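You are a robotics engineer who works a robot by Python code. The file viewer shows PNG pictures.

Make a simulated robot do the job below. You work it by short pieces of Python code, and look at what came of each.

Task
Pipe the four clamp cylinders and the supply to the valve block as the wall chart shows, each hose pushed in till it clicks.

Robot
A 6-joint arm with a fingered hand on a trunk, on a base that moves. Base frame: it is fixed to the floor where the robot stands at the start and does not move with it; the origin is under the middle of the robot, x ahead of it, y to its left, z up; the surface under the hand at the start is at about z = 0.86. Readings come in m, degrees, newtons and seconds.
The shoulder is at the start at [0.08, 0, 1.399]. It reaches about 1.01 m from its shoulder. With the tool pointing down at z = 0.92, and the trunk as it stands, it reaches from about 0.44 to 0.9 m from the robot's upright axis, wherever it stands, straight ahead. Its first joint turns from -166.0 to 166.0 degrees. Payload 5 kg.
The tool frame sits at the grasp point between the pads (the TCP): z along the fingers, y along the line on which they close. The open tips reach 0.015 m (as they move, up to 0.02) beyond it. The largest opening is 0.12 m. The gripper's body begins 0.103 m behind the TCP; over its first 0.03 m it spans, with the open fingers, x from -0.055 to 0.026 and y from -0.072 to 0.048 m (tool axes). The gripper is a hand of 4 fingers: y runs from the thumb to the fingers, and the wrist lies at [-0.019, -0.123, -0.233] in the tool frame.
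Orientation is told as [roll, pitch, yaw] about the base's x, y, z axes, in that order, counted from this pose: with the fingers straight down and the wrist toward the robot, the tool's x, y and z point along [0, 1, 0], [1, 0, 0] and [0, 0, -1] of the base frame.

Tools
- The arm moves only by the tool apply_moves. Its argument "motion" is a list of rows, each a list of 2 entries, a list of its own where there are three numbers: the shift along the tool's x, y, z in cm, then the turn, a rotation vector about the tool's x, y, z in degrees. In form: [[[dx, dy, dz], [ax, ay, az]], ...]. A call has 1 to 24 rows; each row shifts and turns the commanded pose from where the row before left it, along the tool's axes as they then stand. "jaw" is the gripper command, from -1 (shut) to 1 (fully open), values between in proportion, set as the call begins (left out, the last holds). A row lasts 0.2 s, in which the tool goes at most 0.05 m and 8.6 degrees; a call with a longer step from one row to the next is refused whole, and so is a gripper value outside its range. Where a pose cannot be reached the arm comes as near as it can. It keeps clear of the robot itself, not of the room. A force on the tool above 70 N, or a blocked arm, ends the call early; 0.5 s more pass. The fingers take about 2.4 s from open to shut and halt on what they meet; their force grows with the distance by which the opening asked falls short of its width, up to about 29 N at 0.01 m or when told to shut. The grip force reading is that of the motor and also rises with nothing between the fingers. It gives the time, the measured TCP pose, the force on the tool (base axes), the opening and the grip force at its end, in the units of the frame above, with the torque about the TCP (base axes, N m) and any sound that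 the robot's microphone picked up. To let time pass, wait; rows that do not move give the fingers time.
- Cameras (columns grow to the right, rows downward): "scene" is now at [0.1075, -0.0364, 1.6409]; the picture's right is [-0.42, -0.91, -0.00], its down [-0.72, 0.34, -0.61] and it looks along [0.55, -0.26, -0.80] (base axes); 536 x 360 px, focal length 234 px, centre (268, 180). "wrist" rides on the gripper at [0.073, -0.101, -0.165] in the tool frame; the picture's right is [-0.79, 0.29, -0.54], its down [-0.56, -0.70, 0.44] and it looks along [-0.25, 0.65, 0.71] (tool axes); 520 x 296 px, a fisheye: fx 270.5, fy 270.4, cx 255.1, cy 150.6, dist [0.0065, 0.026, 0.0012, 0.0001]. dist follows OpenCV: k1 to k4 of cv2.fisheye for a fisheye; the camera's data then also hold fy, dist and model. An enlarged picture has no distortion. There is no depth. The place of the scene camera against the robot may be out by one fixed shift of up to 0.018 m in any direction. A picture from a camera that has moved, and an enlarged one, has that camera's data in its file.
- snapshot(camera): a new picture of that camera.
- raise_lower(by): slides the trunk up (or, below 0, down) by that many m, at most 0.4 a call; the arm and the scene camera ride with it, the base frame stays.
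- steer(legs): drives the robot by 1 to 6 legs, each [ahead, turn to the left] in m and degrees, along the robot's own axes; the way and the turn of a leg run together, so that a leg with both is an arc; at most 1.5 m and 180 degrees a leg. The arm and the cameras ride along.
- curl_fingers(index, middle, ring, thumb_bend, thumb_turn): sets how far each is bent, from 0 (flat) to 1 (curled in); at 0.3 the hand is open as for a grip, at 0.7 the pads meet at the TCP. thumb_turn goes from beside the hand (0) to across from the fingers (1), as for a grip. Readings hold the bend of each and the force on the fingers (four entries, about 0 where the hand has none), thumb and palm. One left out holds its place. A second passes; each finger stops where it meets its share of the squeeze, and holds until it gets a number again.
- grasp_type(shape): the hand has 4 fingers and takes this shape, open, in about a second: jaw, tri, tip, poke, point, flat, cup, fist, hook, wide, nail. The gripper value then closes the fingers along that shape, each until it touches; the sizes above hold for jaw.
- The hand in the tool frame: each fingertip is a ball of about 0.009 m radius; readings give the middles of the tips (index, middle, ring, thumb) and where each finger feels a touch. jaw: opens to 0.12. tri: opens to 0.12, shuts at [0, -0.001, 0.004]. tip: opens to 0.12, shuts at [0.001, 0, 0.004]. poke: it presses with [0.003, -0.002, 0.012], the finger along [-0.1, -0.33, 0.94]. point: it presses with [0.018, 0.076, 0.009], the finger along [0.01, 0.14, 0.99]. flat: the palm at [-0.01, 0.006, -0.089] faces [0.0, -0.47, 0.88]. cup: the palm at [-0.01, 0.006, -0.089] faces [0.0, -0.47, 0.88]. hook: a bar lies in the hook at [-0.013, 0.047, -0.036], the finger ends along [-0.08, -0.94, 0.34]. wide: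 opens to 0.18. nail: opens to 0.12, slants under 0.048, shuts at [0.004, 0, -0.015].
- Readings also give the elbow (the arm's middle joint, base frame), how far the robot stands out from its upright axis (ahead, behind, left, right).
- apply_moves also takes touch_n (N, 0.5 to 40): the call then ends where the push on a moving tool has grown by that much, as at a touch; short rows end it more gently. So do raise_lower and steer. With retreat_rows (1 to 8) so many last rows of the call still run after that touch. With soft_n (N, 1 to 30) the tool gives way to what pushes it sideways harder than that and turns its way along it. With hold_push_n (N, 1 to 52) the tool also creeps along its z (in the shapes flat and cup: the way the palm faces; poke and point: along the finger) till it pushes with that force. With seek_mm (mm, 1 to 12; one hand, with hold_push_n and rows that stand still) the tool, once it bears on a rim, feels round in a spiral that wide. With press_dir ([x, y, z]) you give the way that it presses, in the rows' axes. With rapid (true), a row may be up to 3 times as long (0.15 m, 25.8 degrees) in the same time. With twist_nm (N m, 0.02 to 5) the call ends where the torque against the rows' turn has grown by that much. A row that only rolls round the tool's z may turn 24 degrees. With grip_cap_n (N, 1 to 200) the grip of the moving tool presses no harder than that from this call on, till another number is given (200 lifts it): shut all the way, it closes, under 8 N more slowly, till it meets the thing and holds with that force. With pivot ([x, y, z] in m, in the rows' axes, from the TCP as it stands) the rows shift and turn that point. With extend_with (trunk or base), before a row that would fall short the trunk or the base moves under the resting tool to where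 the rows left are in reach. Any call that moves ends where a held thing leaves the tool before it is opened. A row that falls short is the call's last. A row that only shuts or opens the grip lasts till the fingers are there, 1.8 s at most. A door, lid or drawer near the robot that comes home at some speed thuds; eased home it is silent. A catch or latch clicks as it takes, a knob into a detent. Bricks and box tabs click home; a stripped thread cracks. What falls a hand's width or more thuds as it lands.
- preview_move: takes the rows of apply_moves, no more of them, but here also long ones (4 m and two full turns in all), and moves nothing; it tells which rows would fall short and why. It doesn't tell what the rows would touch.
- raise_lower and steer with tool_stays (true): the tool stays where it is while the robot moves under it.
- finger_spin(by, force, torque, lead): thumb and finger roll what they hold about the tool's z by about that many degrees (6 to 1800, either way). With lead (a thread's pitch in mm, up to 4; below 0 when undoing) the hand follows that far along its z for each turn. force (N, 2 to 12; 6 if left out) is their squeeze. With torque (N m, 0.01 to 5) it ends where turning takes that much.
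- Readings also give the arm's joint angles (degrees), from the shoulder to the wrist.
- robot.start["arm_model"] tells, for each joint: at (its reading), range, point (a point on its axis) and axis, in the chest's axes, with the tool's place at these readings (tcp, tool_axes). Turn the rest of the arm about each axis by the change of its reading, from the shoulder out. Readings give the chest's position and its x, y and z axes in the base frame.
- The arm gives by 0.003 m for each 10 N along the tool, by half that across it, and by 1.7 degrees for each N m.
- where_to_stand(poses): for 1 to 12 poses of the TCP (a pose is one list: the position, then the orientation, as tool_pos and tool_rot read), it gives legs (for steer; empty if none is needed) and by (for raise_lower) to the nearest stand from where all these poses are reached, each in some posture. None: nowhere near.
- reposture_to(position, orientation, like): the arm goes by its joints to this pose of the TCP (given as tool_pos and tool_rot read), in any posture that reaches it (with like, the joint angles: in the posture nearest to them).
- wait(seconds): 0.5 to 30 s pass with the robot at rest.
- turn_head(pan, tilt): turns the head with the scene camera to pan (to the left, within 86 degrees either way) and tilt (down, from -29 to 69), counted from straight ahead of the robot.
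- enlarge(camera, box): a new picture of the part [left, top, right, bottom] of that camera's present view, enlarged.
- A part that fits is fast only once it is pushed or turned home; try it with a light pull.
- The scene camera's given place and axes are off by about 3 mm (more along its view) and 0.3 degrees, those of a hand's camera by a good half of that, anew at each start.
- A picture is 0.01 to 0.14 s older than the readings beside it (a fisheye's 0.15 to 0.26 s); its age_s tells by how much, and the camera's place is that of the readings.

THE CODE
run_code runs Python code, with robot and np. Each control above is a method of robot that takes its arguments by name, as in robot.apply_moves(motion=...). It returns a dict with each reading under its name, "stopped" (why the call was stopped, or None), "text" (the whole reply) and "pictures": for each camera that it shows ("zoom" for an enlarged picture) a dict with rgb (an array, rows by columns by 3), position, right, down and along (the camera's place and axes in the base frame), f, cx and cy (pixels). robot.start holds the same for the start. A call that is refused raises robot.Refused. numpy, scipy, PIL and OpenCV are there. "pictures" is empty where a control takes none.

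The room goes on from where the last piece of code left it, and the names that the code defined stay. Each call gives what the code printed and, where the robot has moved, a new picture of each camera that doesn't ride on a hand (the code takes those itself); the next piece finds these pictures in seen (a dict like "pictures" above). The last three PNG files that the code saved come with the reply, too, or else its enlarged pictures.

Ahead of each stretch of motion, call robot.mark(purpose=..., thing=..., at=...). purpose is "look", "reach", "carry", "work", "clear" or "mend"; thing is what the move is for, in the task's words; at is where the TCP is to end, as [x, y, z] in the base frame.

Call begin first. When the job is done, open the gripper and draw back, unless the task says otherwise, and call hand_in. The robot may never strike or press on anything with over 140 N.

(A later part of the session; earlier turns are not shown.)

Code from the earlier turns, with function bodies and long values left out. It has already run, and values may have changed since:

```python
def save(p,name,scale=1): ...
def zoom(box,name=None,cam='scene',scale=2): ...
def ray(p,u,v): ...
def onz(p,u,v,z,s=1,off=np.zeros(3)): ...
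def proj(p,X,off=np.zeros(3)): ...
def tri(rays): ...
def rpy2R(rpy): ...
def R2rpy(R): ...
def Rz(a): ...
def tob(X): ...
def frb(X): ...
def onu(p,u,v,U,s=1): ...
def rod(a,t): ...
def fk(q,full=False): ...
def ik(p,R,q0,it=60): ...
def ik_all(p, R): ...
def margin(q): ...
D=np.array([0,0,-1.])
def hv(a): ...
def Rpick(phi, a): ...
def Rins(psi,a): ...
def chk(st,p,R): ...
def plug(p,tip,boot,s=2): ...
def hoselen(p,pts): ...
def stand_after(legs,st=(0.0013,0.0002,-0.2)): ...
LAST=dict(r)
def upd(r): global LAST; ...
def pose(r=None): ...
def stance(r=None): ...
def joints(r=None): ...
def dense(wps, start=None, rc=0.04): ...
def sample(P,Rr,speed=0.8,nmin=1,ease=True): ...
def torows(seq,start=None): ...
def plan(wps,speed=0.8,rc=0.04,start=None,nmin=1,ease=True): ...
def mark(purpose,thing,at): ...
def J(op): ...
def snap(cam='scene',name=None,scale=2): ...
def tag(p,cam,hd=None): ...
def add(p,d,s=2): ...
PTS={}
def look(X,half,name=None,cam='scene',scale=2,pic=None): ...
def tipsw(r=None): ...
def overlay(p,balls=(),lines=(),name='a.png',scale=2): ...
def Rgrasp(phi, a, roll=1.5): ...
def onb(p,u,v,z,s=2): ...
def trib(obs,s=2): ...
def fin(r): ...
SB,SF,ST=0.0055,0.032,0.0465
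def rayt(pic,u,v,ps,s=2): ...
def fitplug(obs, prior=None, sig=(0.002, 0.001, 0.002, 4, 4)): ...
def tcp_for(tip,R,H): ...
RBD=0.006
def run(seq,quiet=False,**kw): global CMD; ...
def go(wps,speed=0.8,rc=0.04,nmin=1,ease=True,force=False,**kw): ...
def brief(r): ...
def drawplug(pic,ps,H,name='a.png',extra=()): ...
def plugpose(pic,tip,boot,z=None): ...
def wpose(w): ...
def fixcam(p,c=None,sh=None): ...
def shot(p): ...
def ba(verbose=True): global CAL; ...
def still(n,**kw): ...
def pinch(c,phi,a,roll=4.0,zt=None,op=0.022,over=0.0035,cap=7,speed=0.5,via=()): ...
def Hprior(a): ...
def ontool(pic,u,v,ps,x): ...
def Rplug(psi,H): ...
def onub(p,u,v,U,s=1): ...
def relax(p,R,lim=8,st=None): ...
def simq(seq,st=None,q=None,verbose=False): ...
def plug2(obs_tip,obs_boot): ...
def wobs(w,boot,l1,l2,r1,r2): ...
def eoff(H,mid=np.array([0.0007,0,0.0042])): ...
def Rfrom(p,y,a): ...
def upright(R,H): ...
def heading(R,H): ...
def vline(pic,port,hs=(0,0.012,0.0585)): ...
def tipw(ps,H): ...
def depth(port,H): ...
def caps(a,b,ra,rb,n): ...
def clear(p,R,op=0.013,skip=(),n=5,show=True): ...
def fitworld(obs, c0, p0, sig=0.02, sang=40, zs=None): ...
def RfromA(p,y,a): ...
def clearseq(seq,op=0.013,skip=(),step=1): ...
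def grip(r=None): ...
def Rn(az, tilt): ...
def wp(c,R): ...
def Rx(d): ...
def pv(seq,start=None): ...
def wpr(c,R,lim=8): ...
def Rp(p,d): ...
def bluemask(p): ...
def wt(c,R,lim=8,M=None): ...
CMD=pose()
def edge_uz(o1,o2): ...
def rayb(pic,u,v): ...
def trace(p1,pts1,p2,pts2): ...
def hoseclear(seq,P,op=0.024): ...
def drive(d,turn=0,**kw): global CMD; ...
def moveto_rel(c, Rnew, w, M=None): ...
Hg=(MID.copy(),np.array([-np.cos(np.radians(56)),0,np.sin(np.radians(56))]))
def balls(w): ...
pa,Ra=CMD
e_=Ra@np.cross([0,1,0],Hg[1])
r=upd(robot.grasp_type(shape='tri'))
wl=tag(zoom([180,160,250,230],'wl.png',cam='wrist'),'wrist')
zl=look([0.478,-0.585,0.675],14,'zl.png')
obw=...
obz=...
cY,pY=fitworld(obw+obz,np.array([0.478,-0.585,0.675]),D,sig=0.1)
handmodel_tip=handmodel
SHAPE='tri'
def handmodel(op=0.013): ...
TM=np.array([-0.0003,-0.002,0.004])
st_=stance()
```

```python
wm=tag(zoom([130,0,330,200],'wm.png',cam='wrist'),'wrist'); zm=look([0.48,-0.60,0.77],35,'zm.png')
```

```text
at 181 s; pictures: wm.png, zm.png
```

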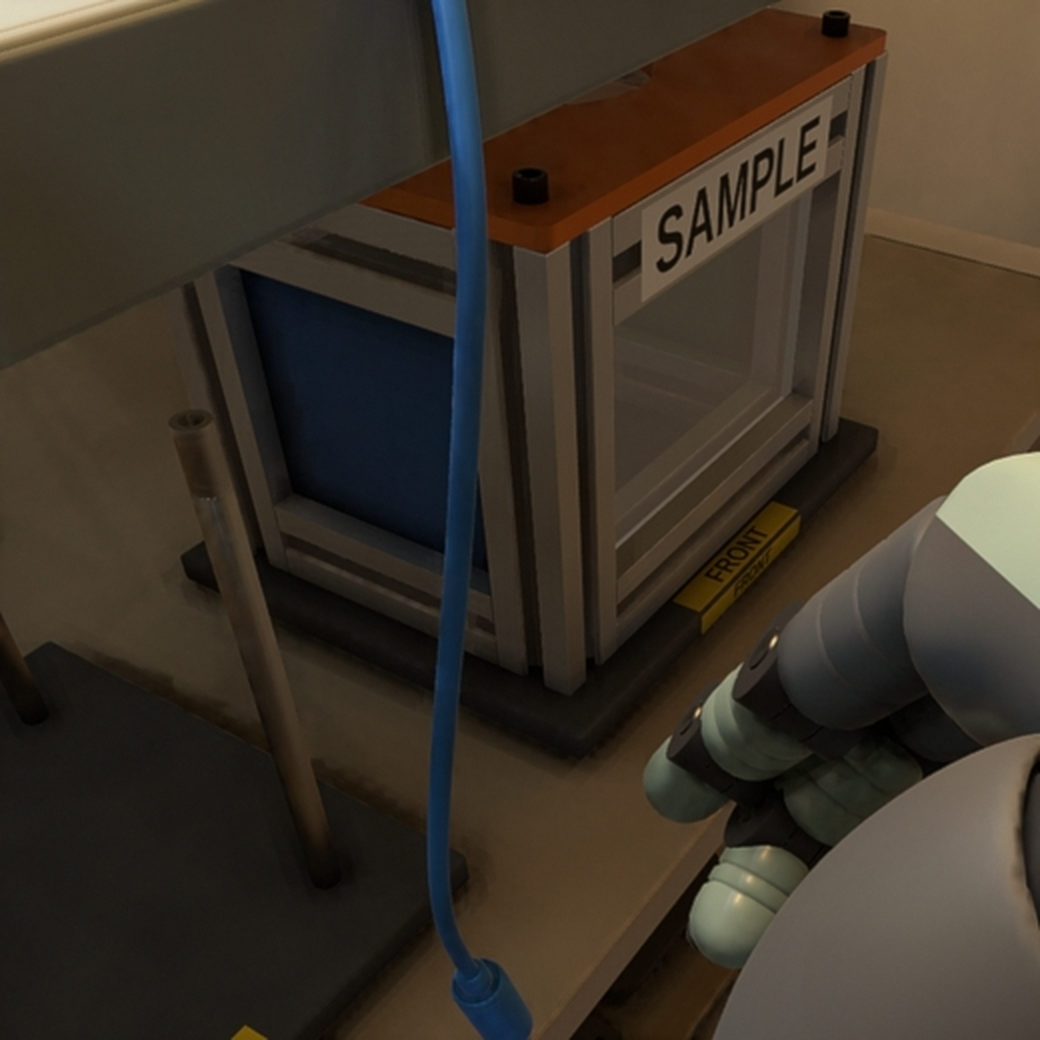

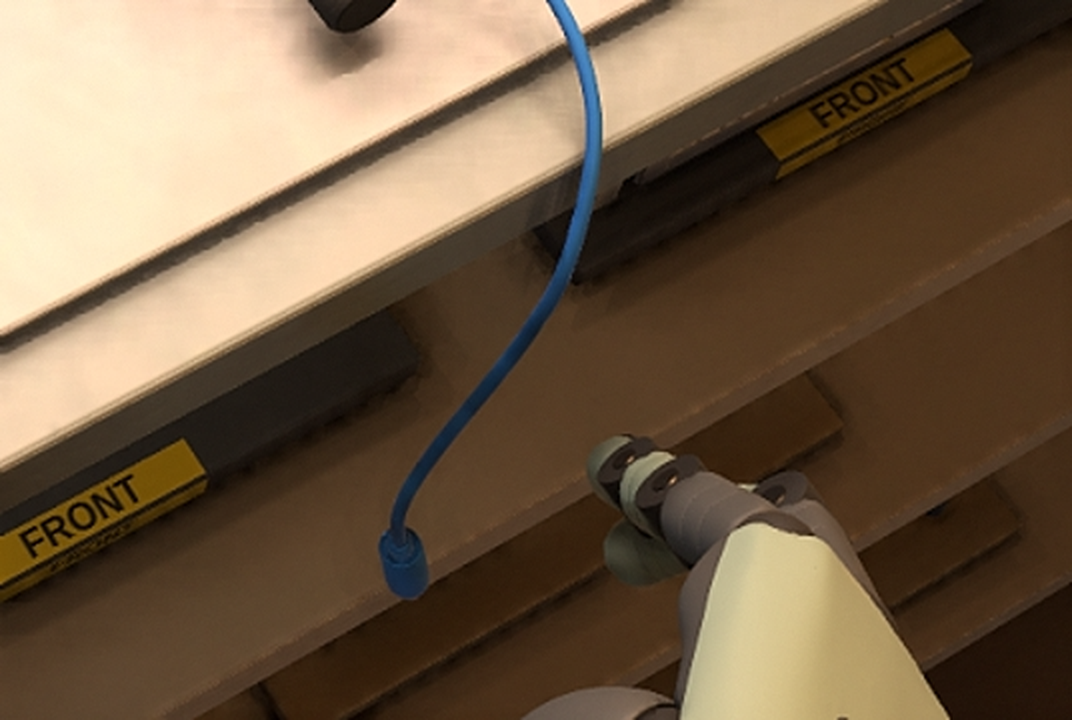

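```python
HP=trace(zm,[(590,190),(565,270),(525,340),(480,395),(440,445),(410,490)],wm,[(450,0),(466,130),(472,260),(465,420),(456,580),(444,730),(438,850),(445,925),(470,972)])
HP=np.vstack([HP,cY-0.018*pY])
def hosed(p,R,P,op):
    P=np.array(P); Q=np.concatenate([np.linspace(a,b,8) for a,b in zip(P,P[1:])]); S,N=handmodel(op); X=S[:,:3]@R.T+p
    return (np.linalg.norm(X[:,None]-Q[None],axis=2)-S[:,3:4]-0.002).min()
for hd in (15,25,35,45,55):
  for a_ in (60,66,72):
    R_=Rfrom(pY,hv(hd-90),a_); p_=cY-R_@TM
    cl=clear(p_,R_,0.026,show=False); print(hd,a_,'%.0f %s-%s'%(cl[0]*1000,cl[1],cl[2]),'hose %.0f'%(hosed(p_,R_,HP,0.026)*1000))
```

```text
(590, 190) [ 0.4825 -0.6015  0.8547] 2.2
(565, 270) [ 0.4664 -0.5797  0.8609] 0.6
(525, 340) [ 0.4685 -0.5779  0.8226] 0.0
(480, 395) [ 0.4727 -0.5748  0.7875] 0.0
(440, 445) [ 0.4752 -0.5697  0.7591] 0.0
(410, 490) [ 0.4752 -0.5642  0.7376] 0.0
15 60 37 cam-table hose 10
15 66 18 cam-table hose -1
15 72 -1 cam-table hose -12
25 60 46 palm-table hose 7
25 66 35 cam-table hose -4
25 72 17 cam-table hose -13
35 60 41 palm-table hose 6
35 66 35 palm-table hose -4
35 72 29 palm-table hose -11
45 60 37 palm-table hose 6
45 66 32 palm-table hose -4
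45 72 26 palm-table hose -12
55 60 34 palm-table hose 5
55 66 28 palm-table hose -7
55 72 23 palm-table hose -17
at 181 s; pictures: none, as the robot has not moved
```

```python
def Hn(a,M=None): return ((TM if M is None else M).copy(),np.array([-np.cos(np.radians(a)),0,np.sin(np.radians(a))]))
Hg=Hn(61); Rg=Rfrom(pY,hv(22-90),61); tgt=cY-Rg@TM; e_=Rg@np.cross([0,1,0],Hg[1]); pre=tgt-0.032*e_+[0,0,0.003]
mark('reach','free plug of the blue hose',tgt)
sq0=plan([(pre,Rg)],0.3,start=CMD,nmin=8); clearseq(sq0,0.06)
r=run(sq0+[sq0[-1]],jaw=J(0.028)); print(r['fingertips'],r['opening'])
wl=look(cY,45,'wl.png',cam='wrist'); drawplug(wl,(np.zeros(3),np.eye(3)),(cY,pY),'wlo.png')
zl=look(cY,16,'zl.png')
```

```text
min clearance 63 mm palm-table at row 9 of 10
t 183.8 p [ 0.4469 -0.5915  0.6795] F [-0.  -0.2  0.3] grip 0.1 q [-28.4  -4.3  78.5  31.3 -25.7 -12.2] stop: None []
  err mm [-2.6 -0.7 -0.9] deg 0.12
[[0.0108, 0.0226, 0.0044], [-0.011, 0.0229, 0.0047], [-0.0334, -0.0084, -0.0663], [0.0001, -0.025, 0.0031]] 0.0278
at 184 s; pictures: scene, wl.png, wlo.png, zl.png
```

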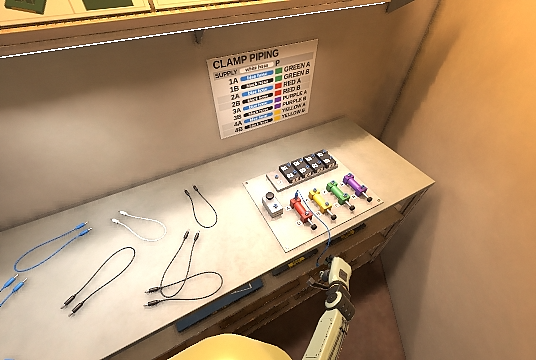

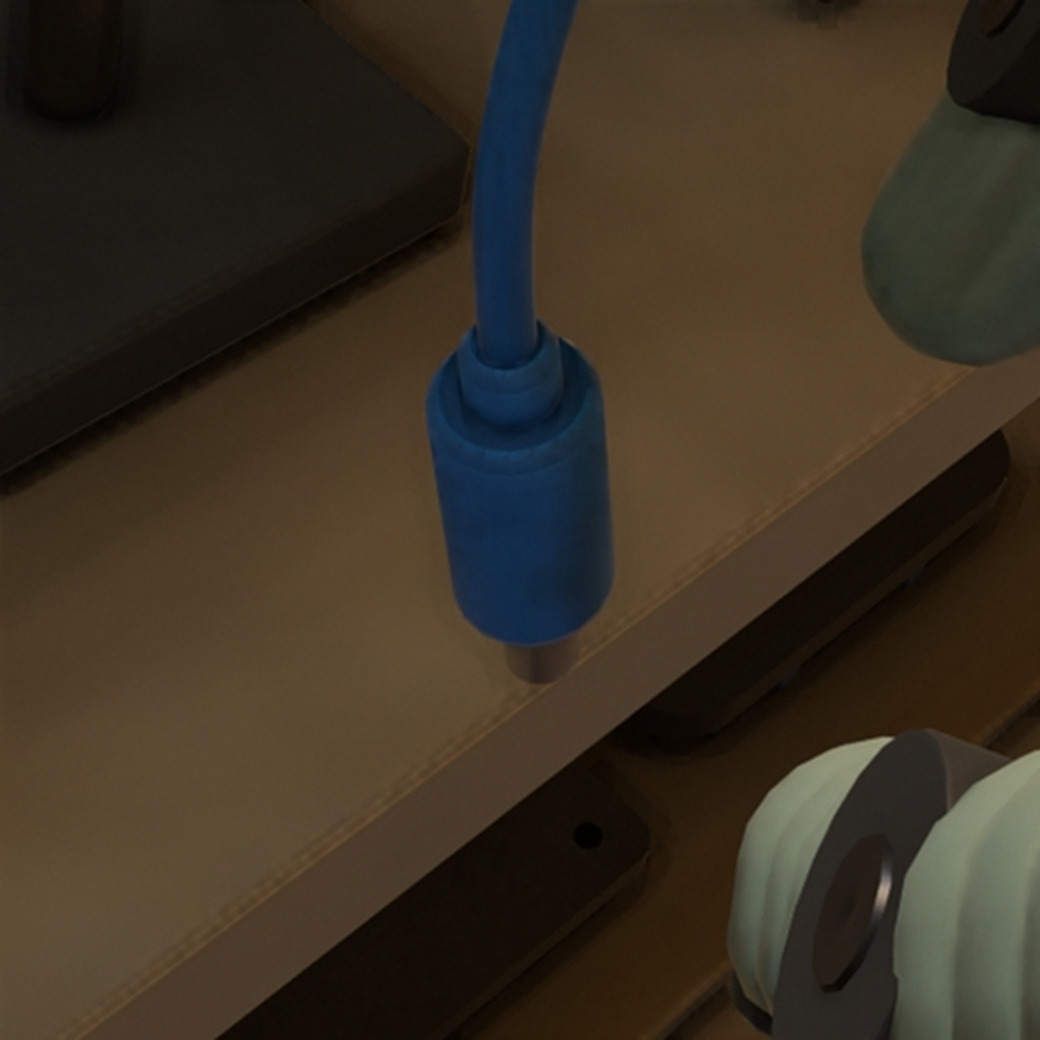

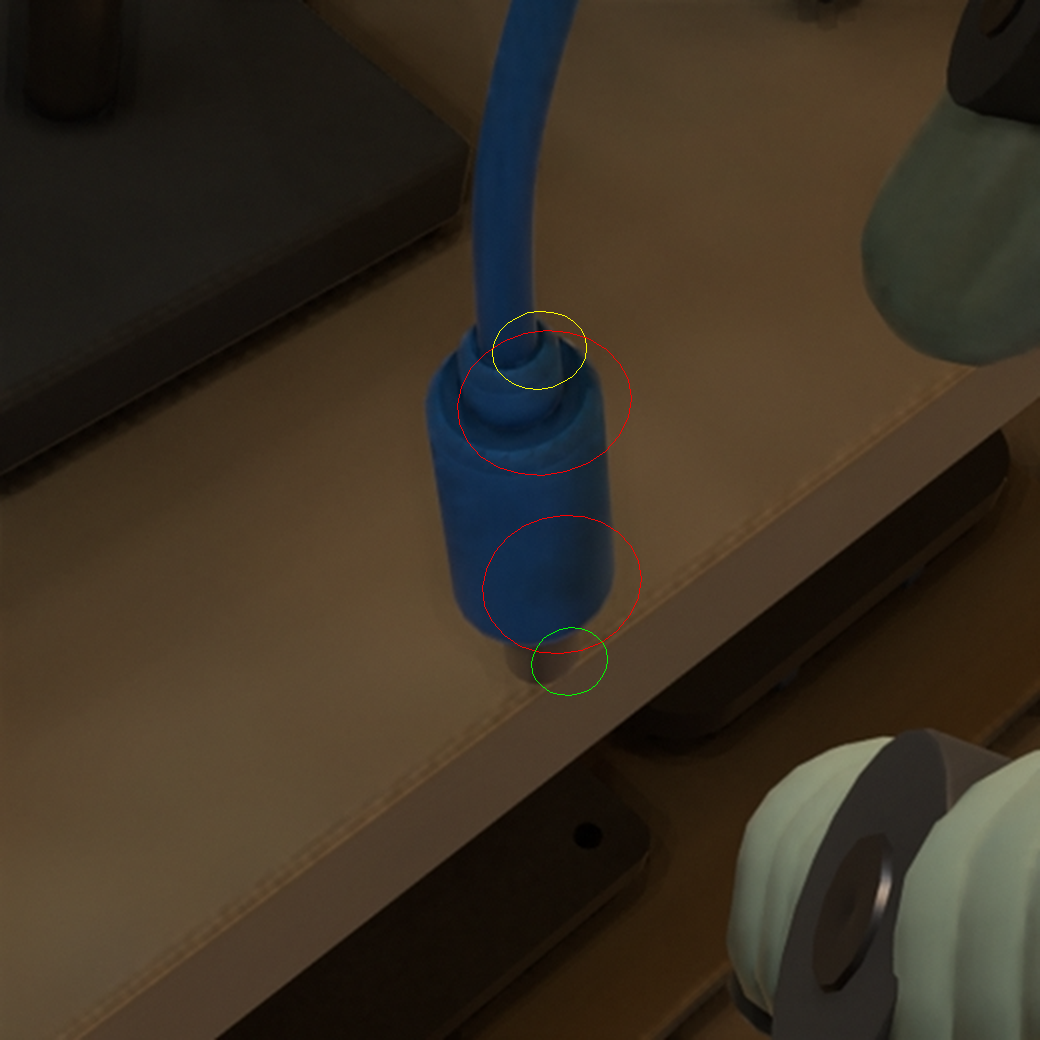

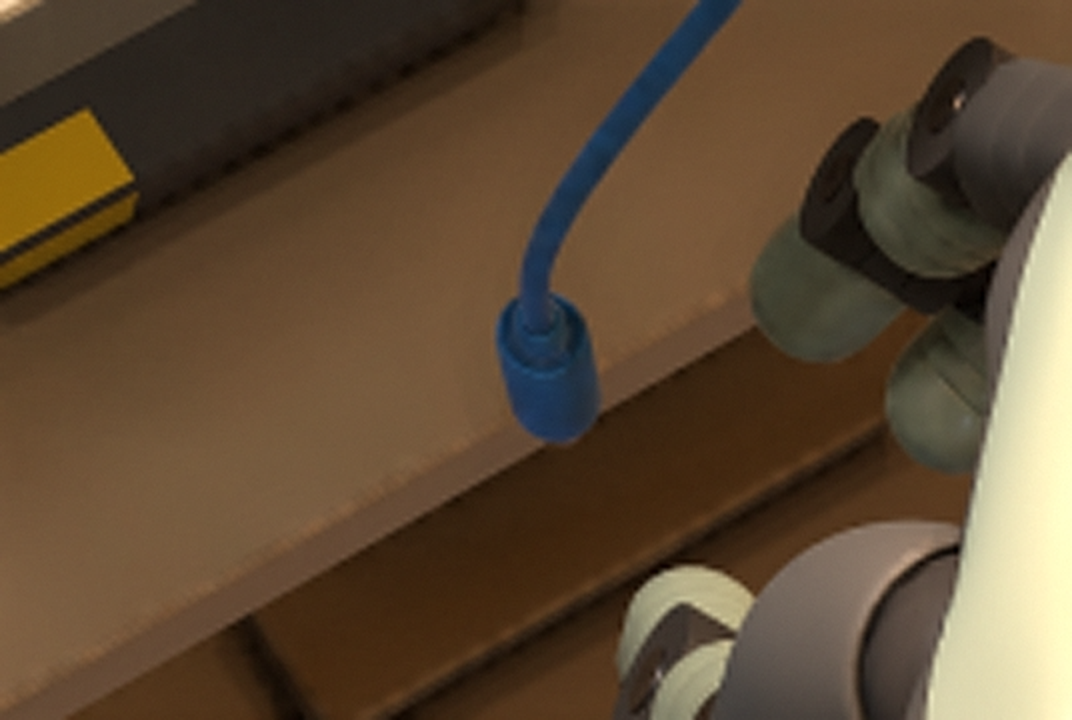

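```python
obw=[(wl,'pt',509,354,0.0),(wl,'pt',532,574,SF),(wl,'sil',426,410,RBD),(wl,'sil',453,590,RBD),(wl,'sil',604,400,RBD),(wl,'sil',613,572,RBD)]
obz=[(zl,'pt',538,320,0.0),(zl,'pt',556,399,SF),(zl,'sil',497,348,RBD),(zl,'sil',511,408,RBD),(zl,'sil',589,328,RBD),(zl,'sil',600,392,RBD)]
c2,p2=fitworld(obw+obz,cY,pY,sig=0.1)
Rg=Rfrom(p2,hv(22-90),61); TMo=np.array([-0.0002,-0.0012,0.004])
g=moveto_rel(c2-0.002*p2,Rg,wl,TMo); clear(*g,0.028)
sq0=plan([g],0.25,start=CMD); r=run(sq0+[g],quiet=True); print(r['fingertips'])
wk=tag(zoom([205,160,305,260],'wk.png',cam='wrist'),'wrist'); drawplug(wk,wpose(wk),(TMo+0.002*Hg[1],Hg[1]),'wko.png')
zk=look(c2,16,'zk.png')
```

```text
C [ 0.4802 -0.5771  0.6689] p [-0.0152 -0.2542 -0.967 ] az -93.4 el -75.2 sd mm [1.  1.3 2.3] deg [0.4 0.5] maxres 1.4
  clear: ['palm-table 45', 'cam-table 48', 'index-table 51', 'thumb-table 65', 'palm-plate 66']
[[0.0108, 0.0226, 0.0044], [-0.011, 0.0229, 0.0047], [-0.0334, -0.0084, -0.0663], [-0.0003, -0.0239, 0.0031]]
at 185 s; pictures: scene, wk.png, wko.png, zk.png
```

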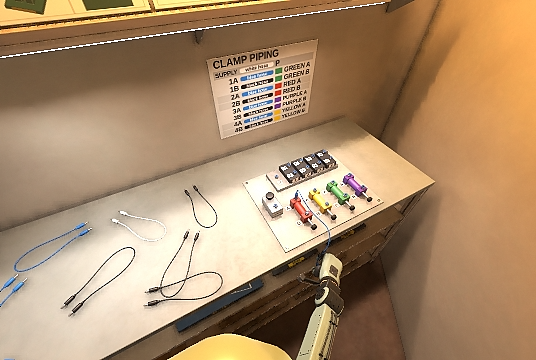

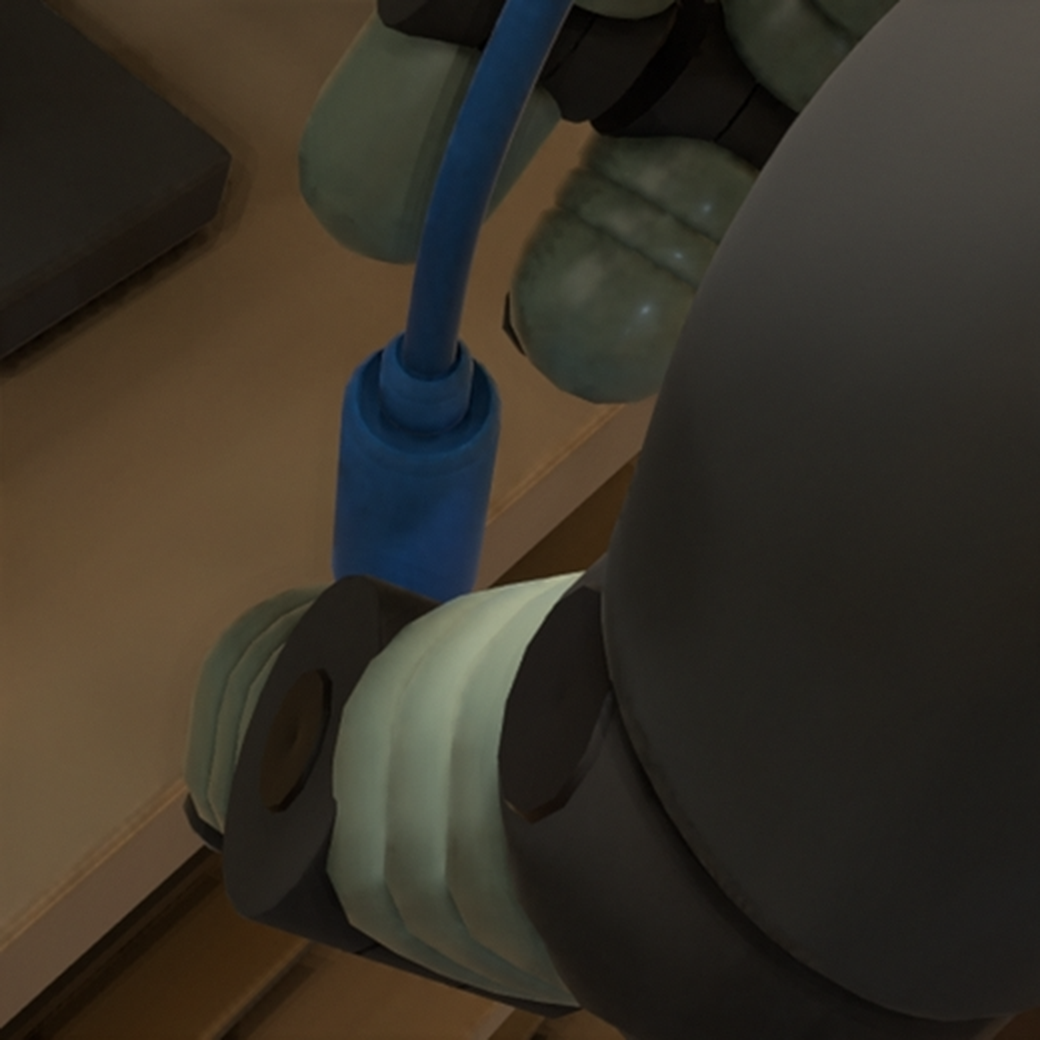

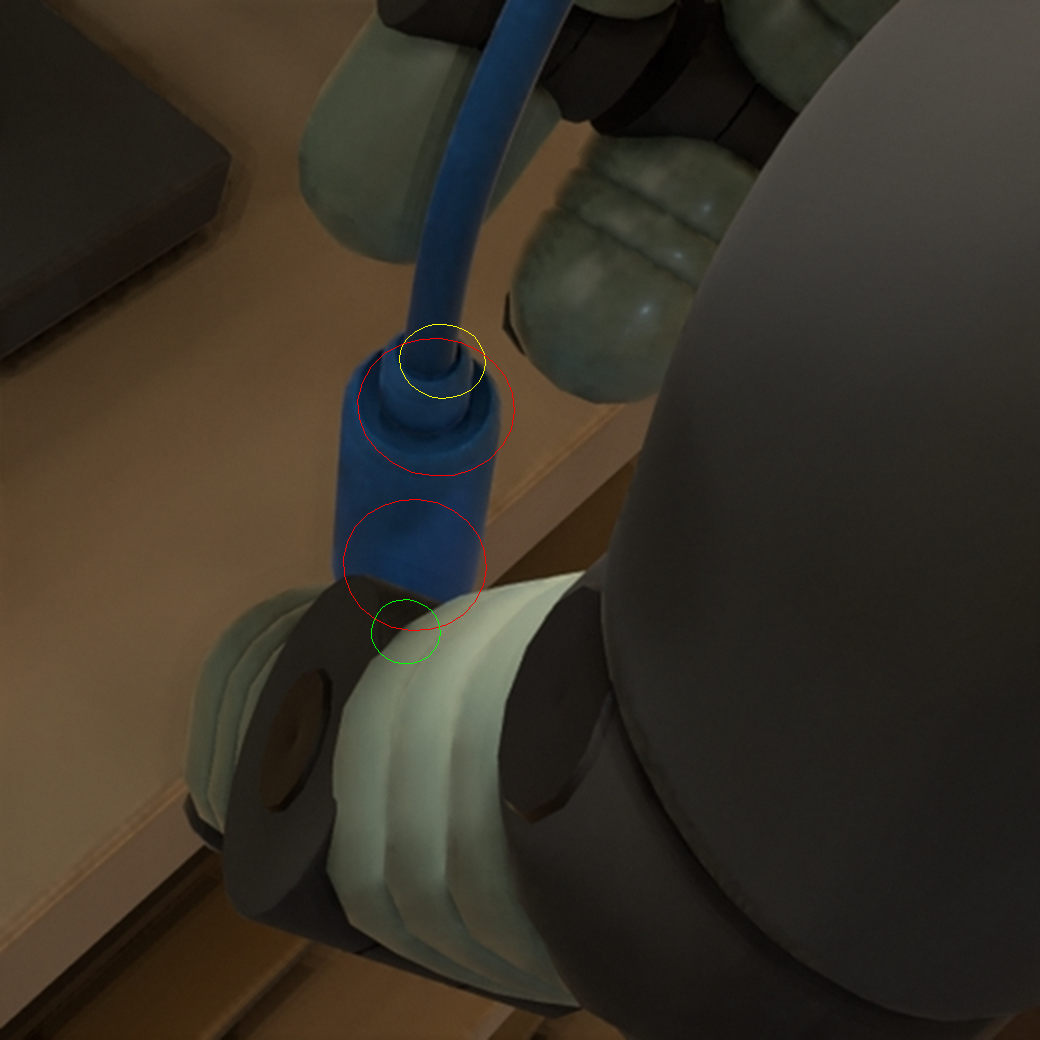

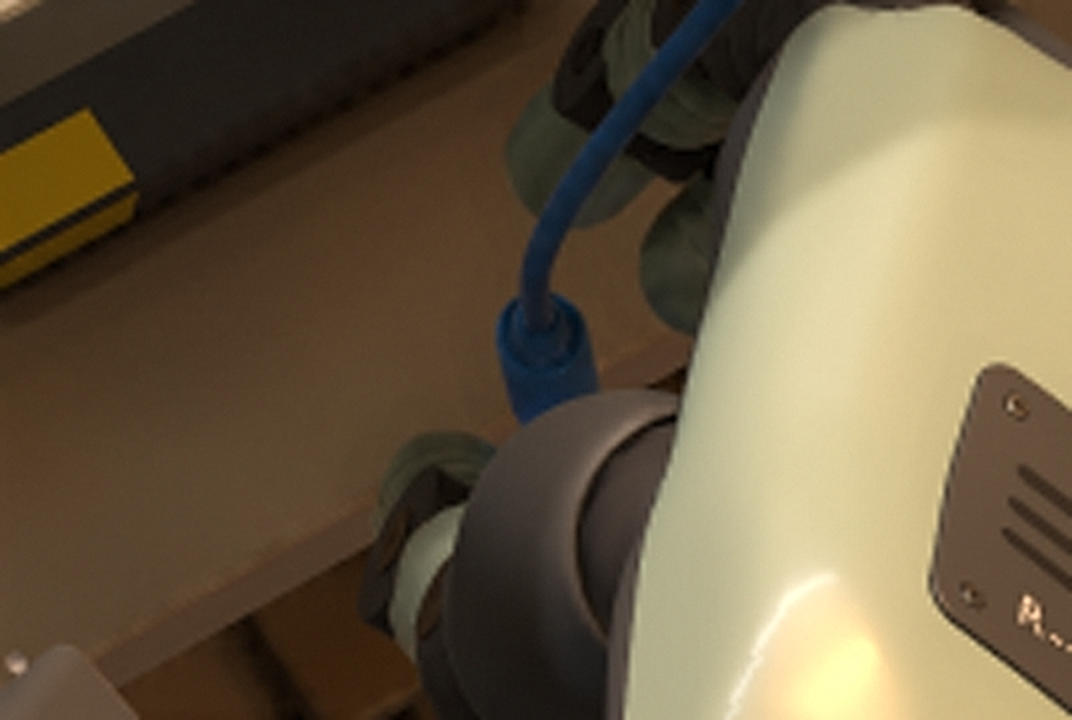

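```python
def grip(r=None):
    r=r or LAST; f=np.array(r['fingertips']); t=r.get('touch') or [None]*4; ff=r['finger forces']
    s='open %.1f ff %.1f %.1f %.1f palm %.1f grip %.1f'%(r['opening']*1000,ff[0],ff[1],ff[4],ff[5],r['gripper_force'])
    for i in ((0,1,3) if r['shape']=='tri' else (0,3)):
        s+=' | %s'%np.round(f[i]*1000,1)
        if t[i] is not None: s+=' d %s'%np.round((np.array(t[i])-f[i])*1000,1)
    print('  t %.1f'%r['time_s'],s,r['stopped'] or '',[ (k,r[k]) for k in r if 'sound' in k or 'heard' in k])
r=still(4,jaw=-1,grip_cap_n=12); grip(r)
if r['gripper_force']<6: r=still(2); grip(r)
def inhand(H=None,name='wk'):
    w=tag(zoom([205,160,305,260],name+'.png',cam='wrist'),'wrist')
    if H is not None: drawplug(w,wpose(w),H,name+'o.png')
    return w
wk=inhand((TMo+0.002*Hg[1],Hg[1]))
```

```text
t 187.5 open 2.3 ff 6.6 6.7 11.2 palm 0.0 grip 11.8 | [10.7  8.1  4.7] d [-5.1 -3.6 -1.4] | [-10.6   8.    5.2] d [ 4.7 -4.3  4.6] | [  0.1 -12.6   3. ] d [-0.4  6.9  1.3]  []
at 188 s; pictures: scene, wk.png, wko.png
```

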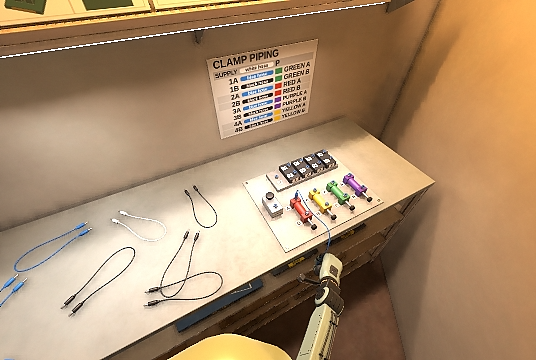

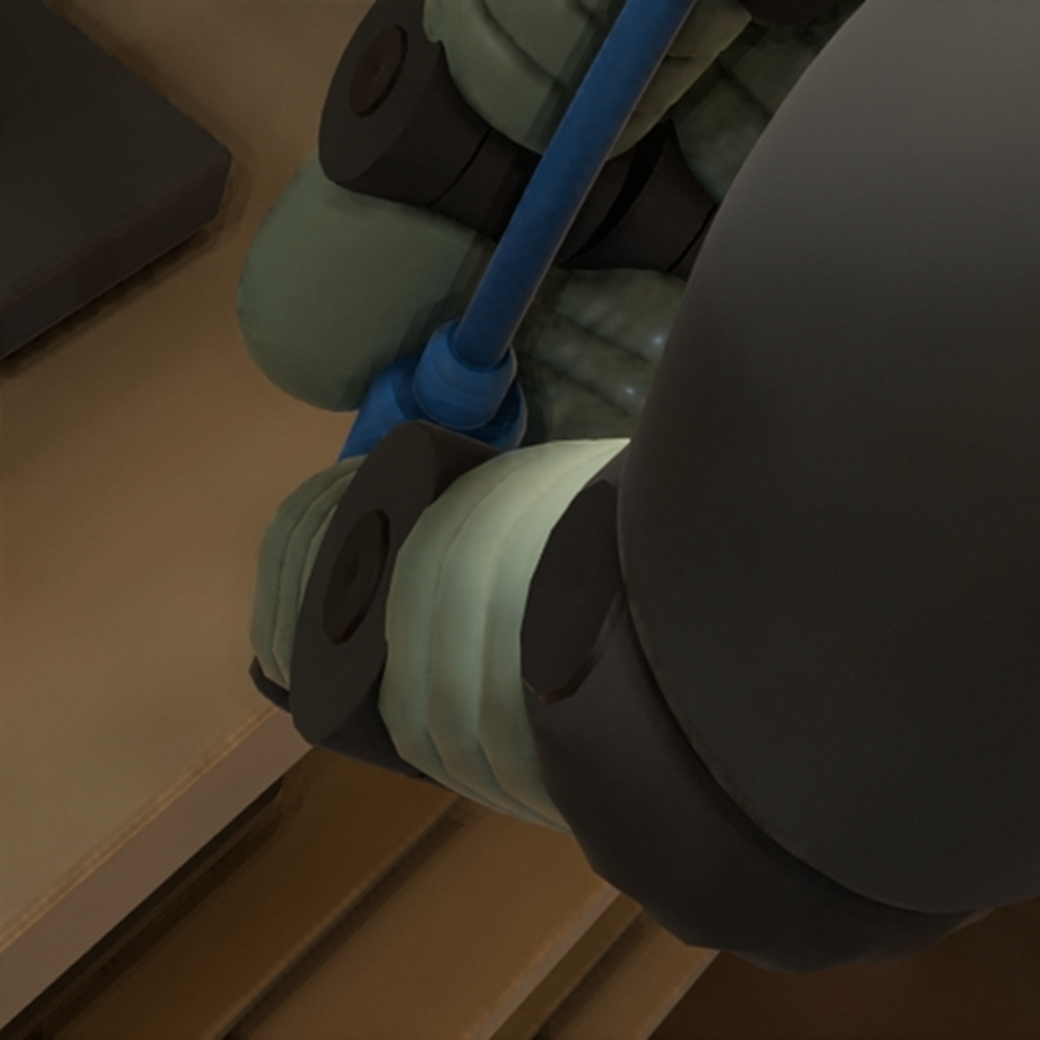

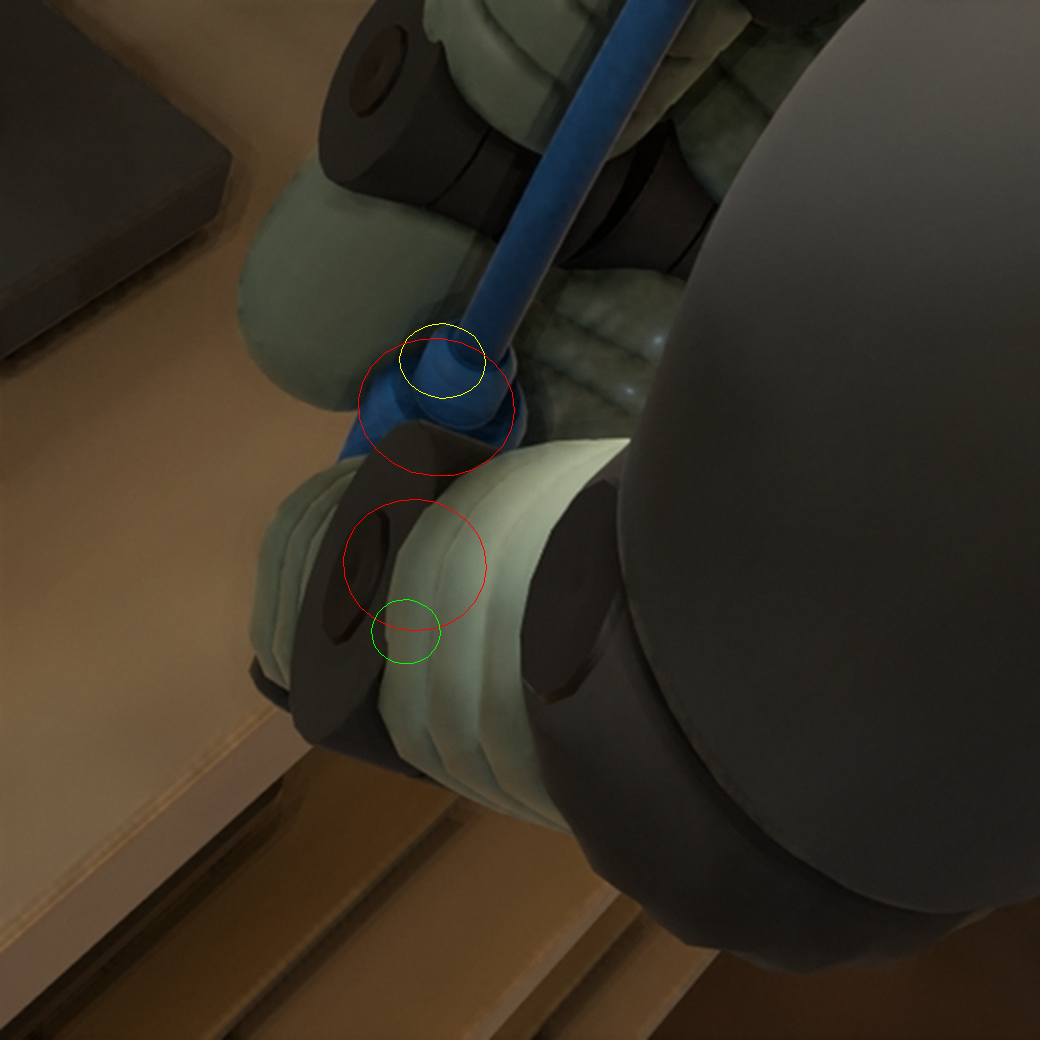

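```python
mark('carry','blue hose to valve port 2A',PTS['2A']+[0,0,0.04])
W1=[wt((0.45,-0.58,0.75),Rins(28,62)),wt((0.435,-0.57,0.92),Rins(42,68)),wt((0.47,-0.54,1.03),Rins(55,70))]
sq1=plan(W1,0.55,start=CMD); print(simq(sq1)); clearseq(sq1,0.003)
r=run(sq1+[sq1[-1]]); grip(r)
zl=look([0.56,-0.57,1.0],70,'zl.png'); wk=inhand(); w7=snap('wrist','w7.png')
```

```text
{'n': 16, 'margin': 8.0, 'err': 0.0, 'step': 10.2, 'elbowz': 9.0, 'wristz': 1.245, 'wall': 0.494, 'q': array([ -26.6,   14.8,  123.9,   33.6, -107. ,   -2.3])}
  min clearance 25 mm index-table at row 5 of 16
t 191.0 p [ 0.4699 -0.5417  1.0329] F [-0.2 -0.4 -0.8] grip 12.0 q [ -26.8   14.6  124.3   33.2 -106.8   -2.1] stop: None []
  err mm [ 0.5  0.4 -0.8] deg 0.33
  t 191.0 open 2.0 ff 6.4 6.6 10.8 palm 0.0 grip 12.0 | [10.7  8.1  4.7] d [-4.9 -4.3 -1.8] | [-10.6   8.    5.2] d [ 5.  -4.6  4.8] | [  0.1 -12.6   3. ] d [-0.2  6.5  1.2]  []
at 191 s; pictures: scene, zl.png, wk.png, w7.png
```

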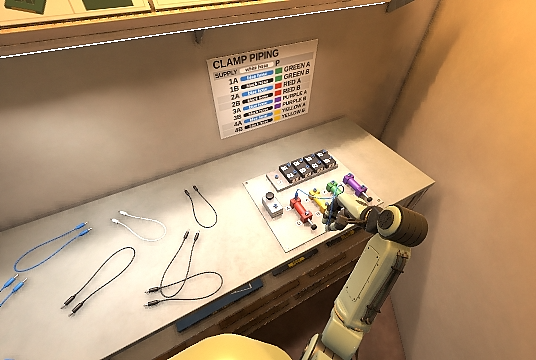

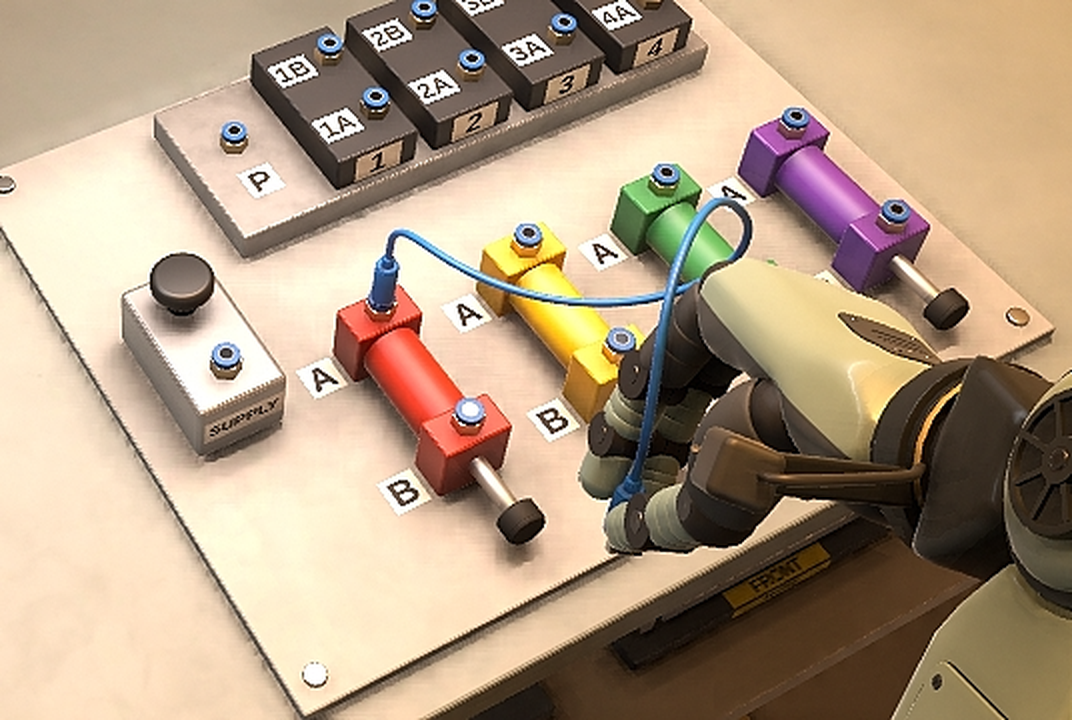

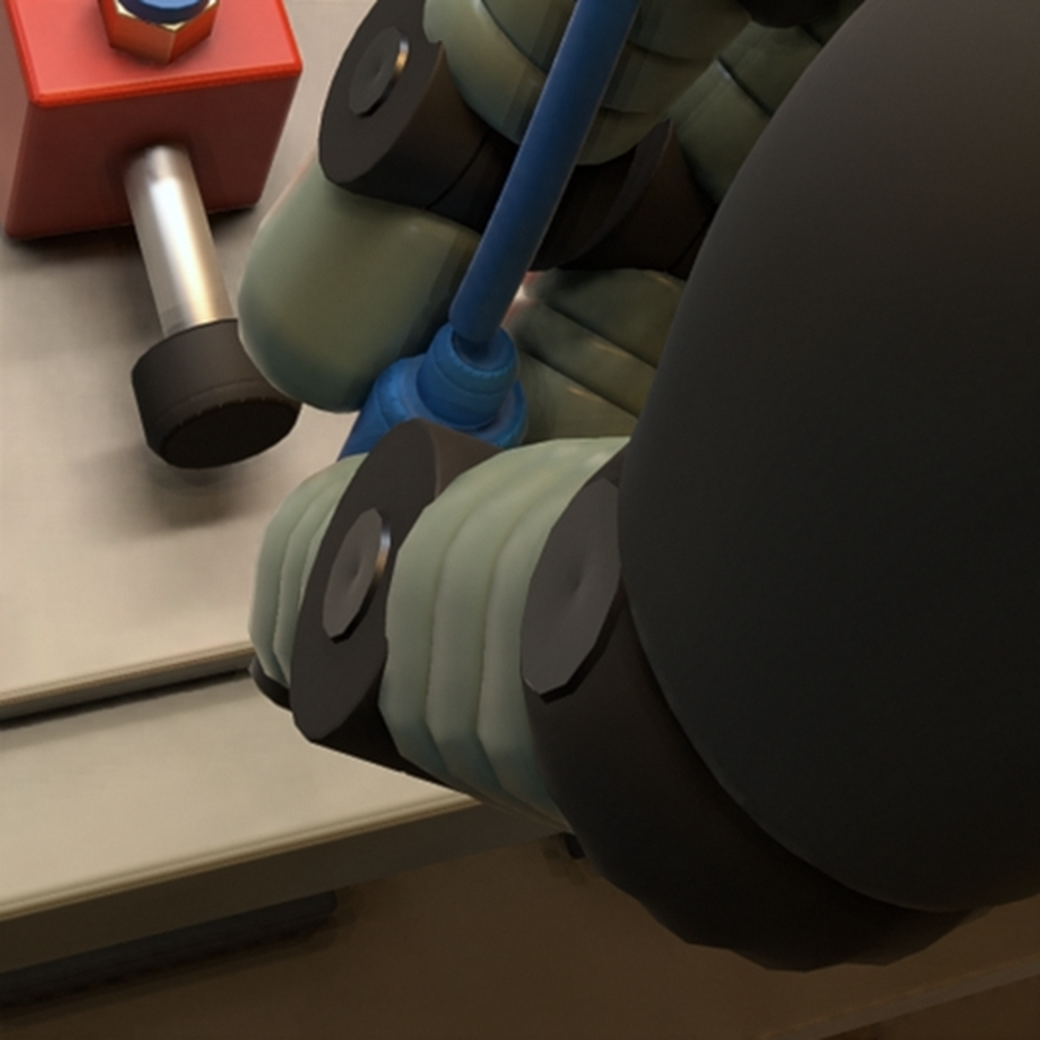

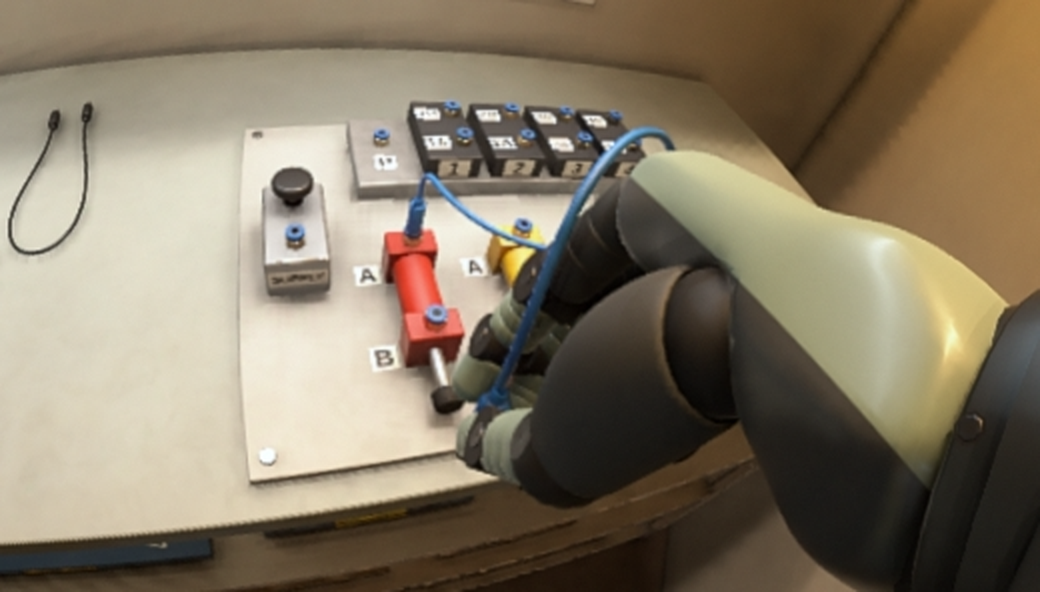

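```python
def Htouch(r=None):
    # plug axis from the three touch points and tip centres
    r=r or LAST; f=np.array(r['fingertips']); t=r['touch']; P=[np.array(t[i]) for i in (0,1,3)]; C=[f[i] for i in (0,1,3)]
    Q=[p+0.0045*(p-c)/np.linalg.norm(p-c) for p,c in zip(P,C)]; return Q
print(np.round(Htouch(),4))
ps=wpose(wk)
ob=[(wk,ps,'pt',480,357,0.0),(wk,ps,'sil',343,452,RBD),(wk,ps,'sil',378,378,RBD),(wk,ps,'sil',526,418,RBD)]
H=fitplug(ob,prior=(np.array([-0.0005,-0.0003,0.006]),Hn(75)[1]),sig=(0.0007,0.0007,0.003,8,8))
drawplug(wk,ps,H,'wko.png')
for v_ in (-0.33,-0.40,-0.47):
  for hd in (90,110,130,150):
    Ri=Rplug(hd,H); p_=tcp_for(PTS['2A']-[0,0,0.016],Ri,H); so=[q for q in chk((0.135,v_,-90.1,1.399),p_,Ri) if q[4]<0]; cl=clear(p_,Ri,0.003,show=False)
    print(v_,hd,np.round(so[0]) if so else None,'%.0f %s-%s'%(cl[0]*1000,cl[1],cl[2]))
```

```text
[[ 0.0025  0.0009  0.0017]
 [-0.0029  0.0009  0.0126]
 [-0.0002 -0.0017  0.005 ]]
C [-0.0005 -0.0002  0.0069] a 71.3 yaw -2.8 res [ 0.3  0.2  0.3 -0.5 -0.4 -0.1 -0.9  0.6 -0.2 -0.2 -1.5]
-0.33 90 [-53.  45.  54.  37. -76. -32.] 4 mtip-2Afit
-0.33 110 None 4 mtip-2Afit
-0.33 130 None 4 mtip-2Afit
-0.33 150 None 4 mtip-2Afit
-0.4 90 [-59.  38.  68.  34. -78. -24.] 4 mtip-2Afit
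-0.4 110 [-58.  49.  47.  42. -84. -47.] 4 mtip-2Afit
-0.4 130 None 4 mtip-2Afit
-0.4 150 None 4 mtip-2Afit
-0.47 90 [-65.  32.  77.  31. -79. -17.] 4 mtip-2Afit
-0.47 110 [-63.  41.  61.  40. -85. -39.] 4 mtip-2Afit
-0.47 130 [-63.  55.  34.  43. -89. -62.] 4 mtip-2Afit
-0.47 150 None 4 mtip-2Afit
at 191 s; pictures: wko.png
```

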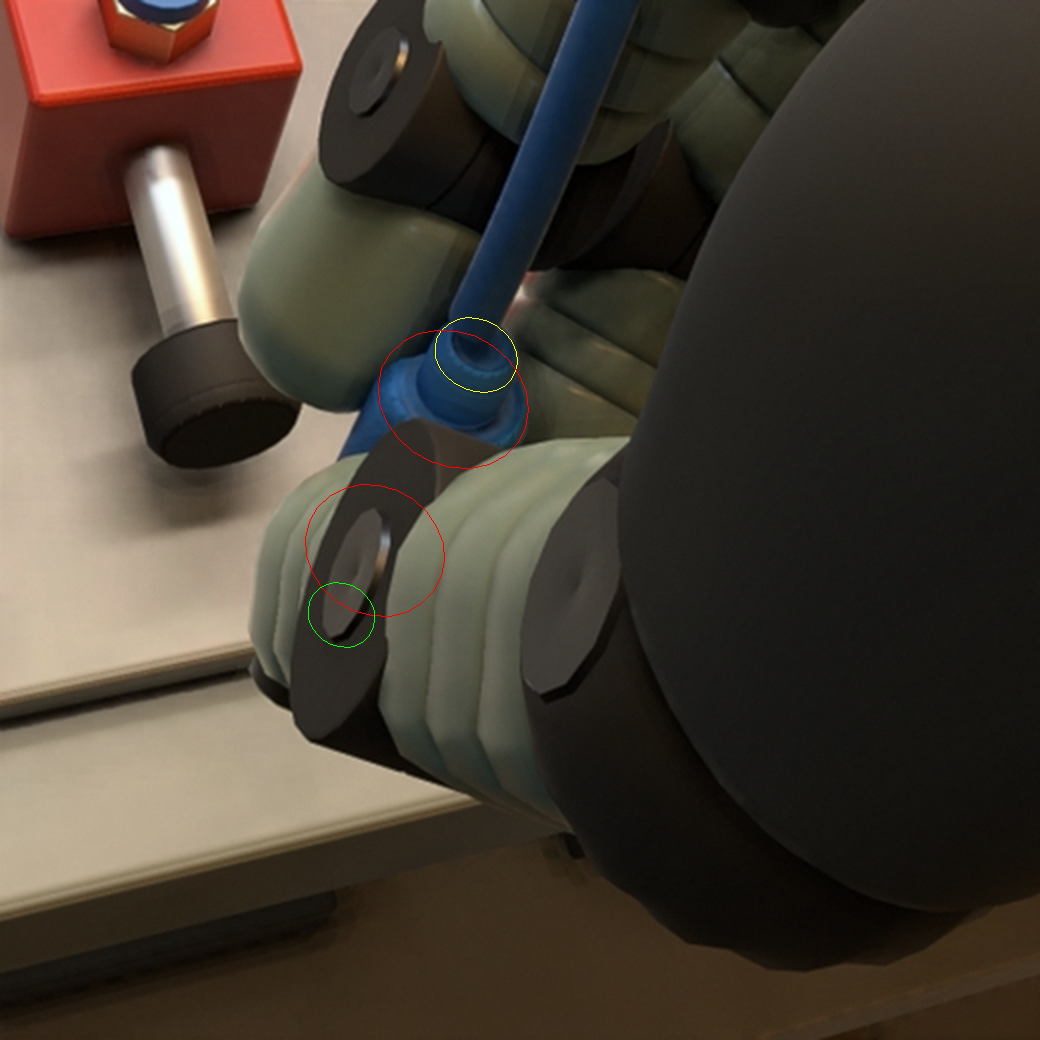

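```python
W1=[wt((0.56,-0.49,1.06),Rins(72,70))]
sq1=plan(W1,0.7,start=CMD); print(simq(sq1))
r=run(sq1); r=drive(0.28); grip(r)
zl=look([0.66,-0.68,1.0],70,'zl.png'); w7=snap('wrist','w7.png')
```

```text
{'n': 5, 'margin': 7.6, 'err': 0.0, 'step': 3.5, 'elbowz': 9.0, 'wristz': 1.27, 'wall': 0.519, 'q': array([ -37.9,   21.5,  118.4,   37.1, -107.3,   -4.7])}
t 192.5 p [ 0.5595 -0.4928  1.0638] F [-0.2  0.7 -0.5] grip 12.1 q [ -37.9   21.5  118.4   37.  -107.2   -4.7] stop: None []
  err mm [-0.4 -0.7  0. ] deg 0.09
  stance [  0.134  -0.397 -90.242   1.397] None t 194.9
  t 194.9 open 1.7 ff 4.4 7.1 9.7 palm 0.0 grip 12.3 | [11.3  6.1  4. ] d [-4.1 -0.8 -2.5] | [-10.6   8.    5.2] d [ 5.  -3.   5.5] | [  1.3 -12.5   2.9] d [-0.1  8.3  0.6]  []
at 195 s; pictures: scene, zl.png, w7.png
```

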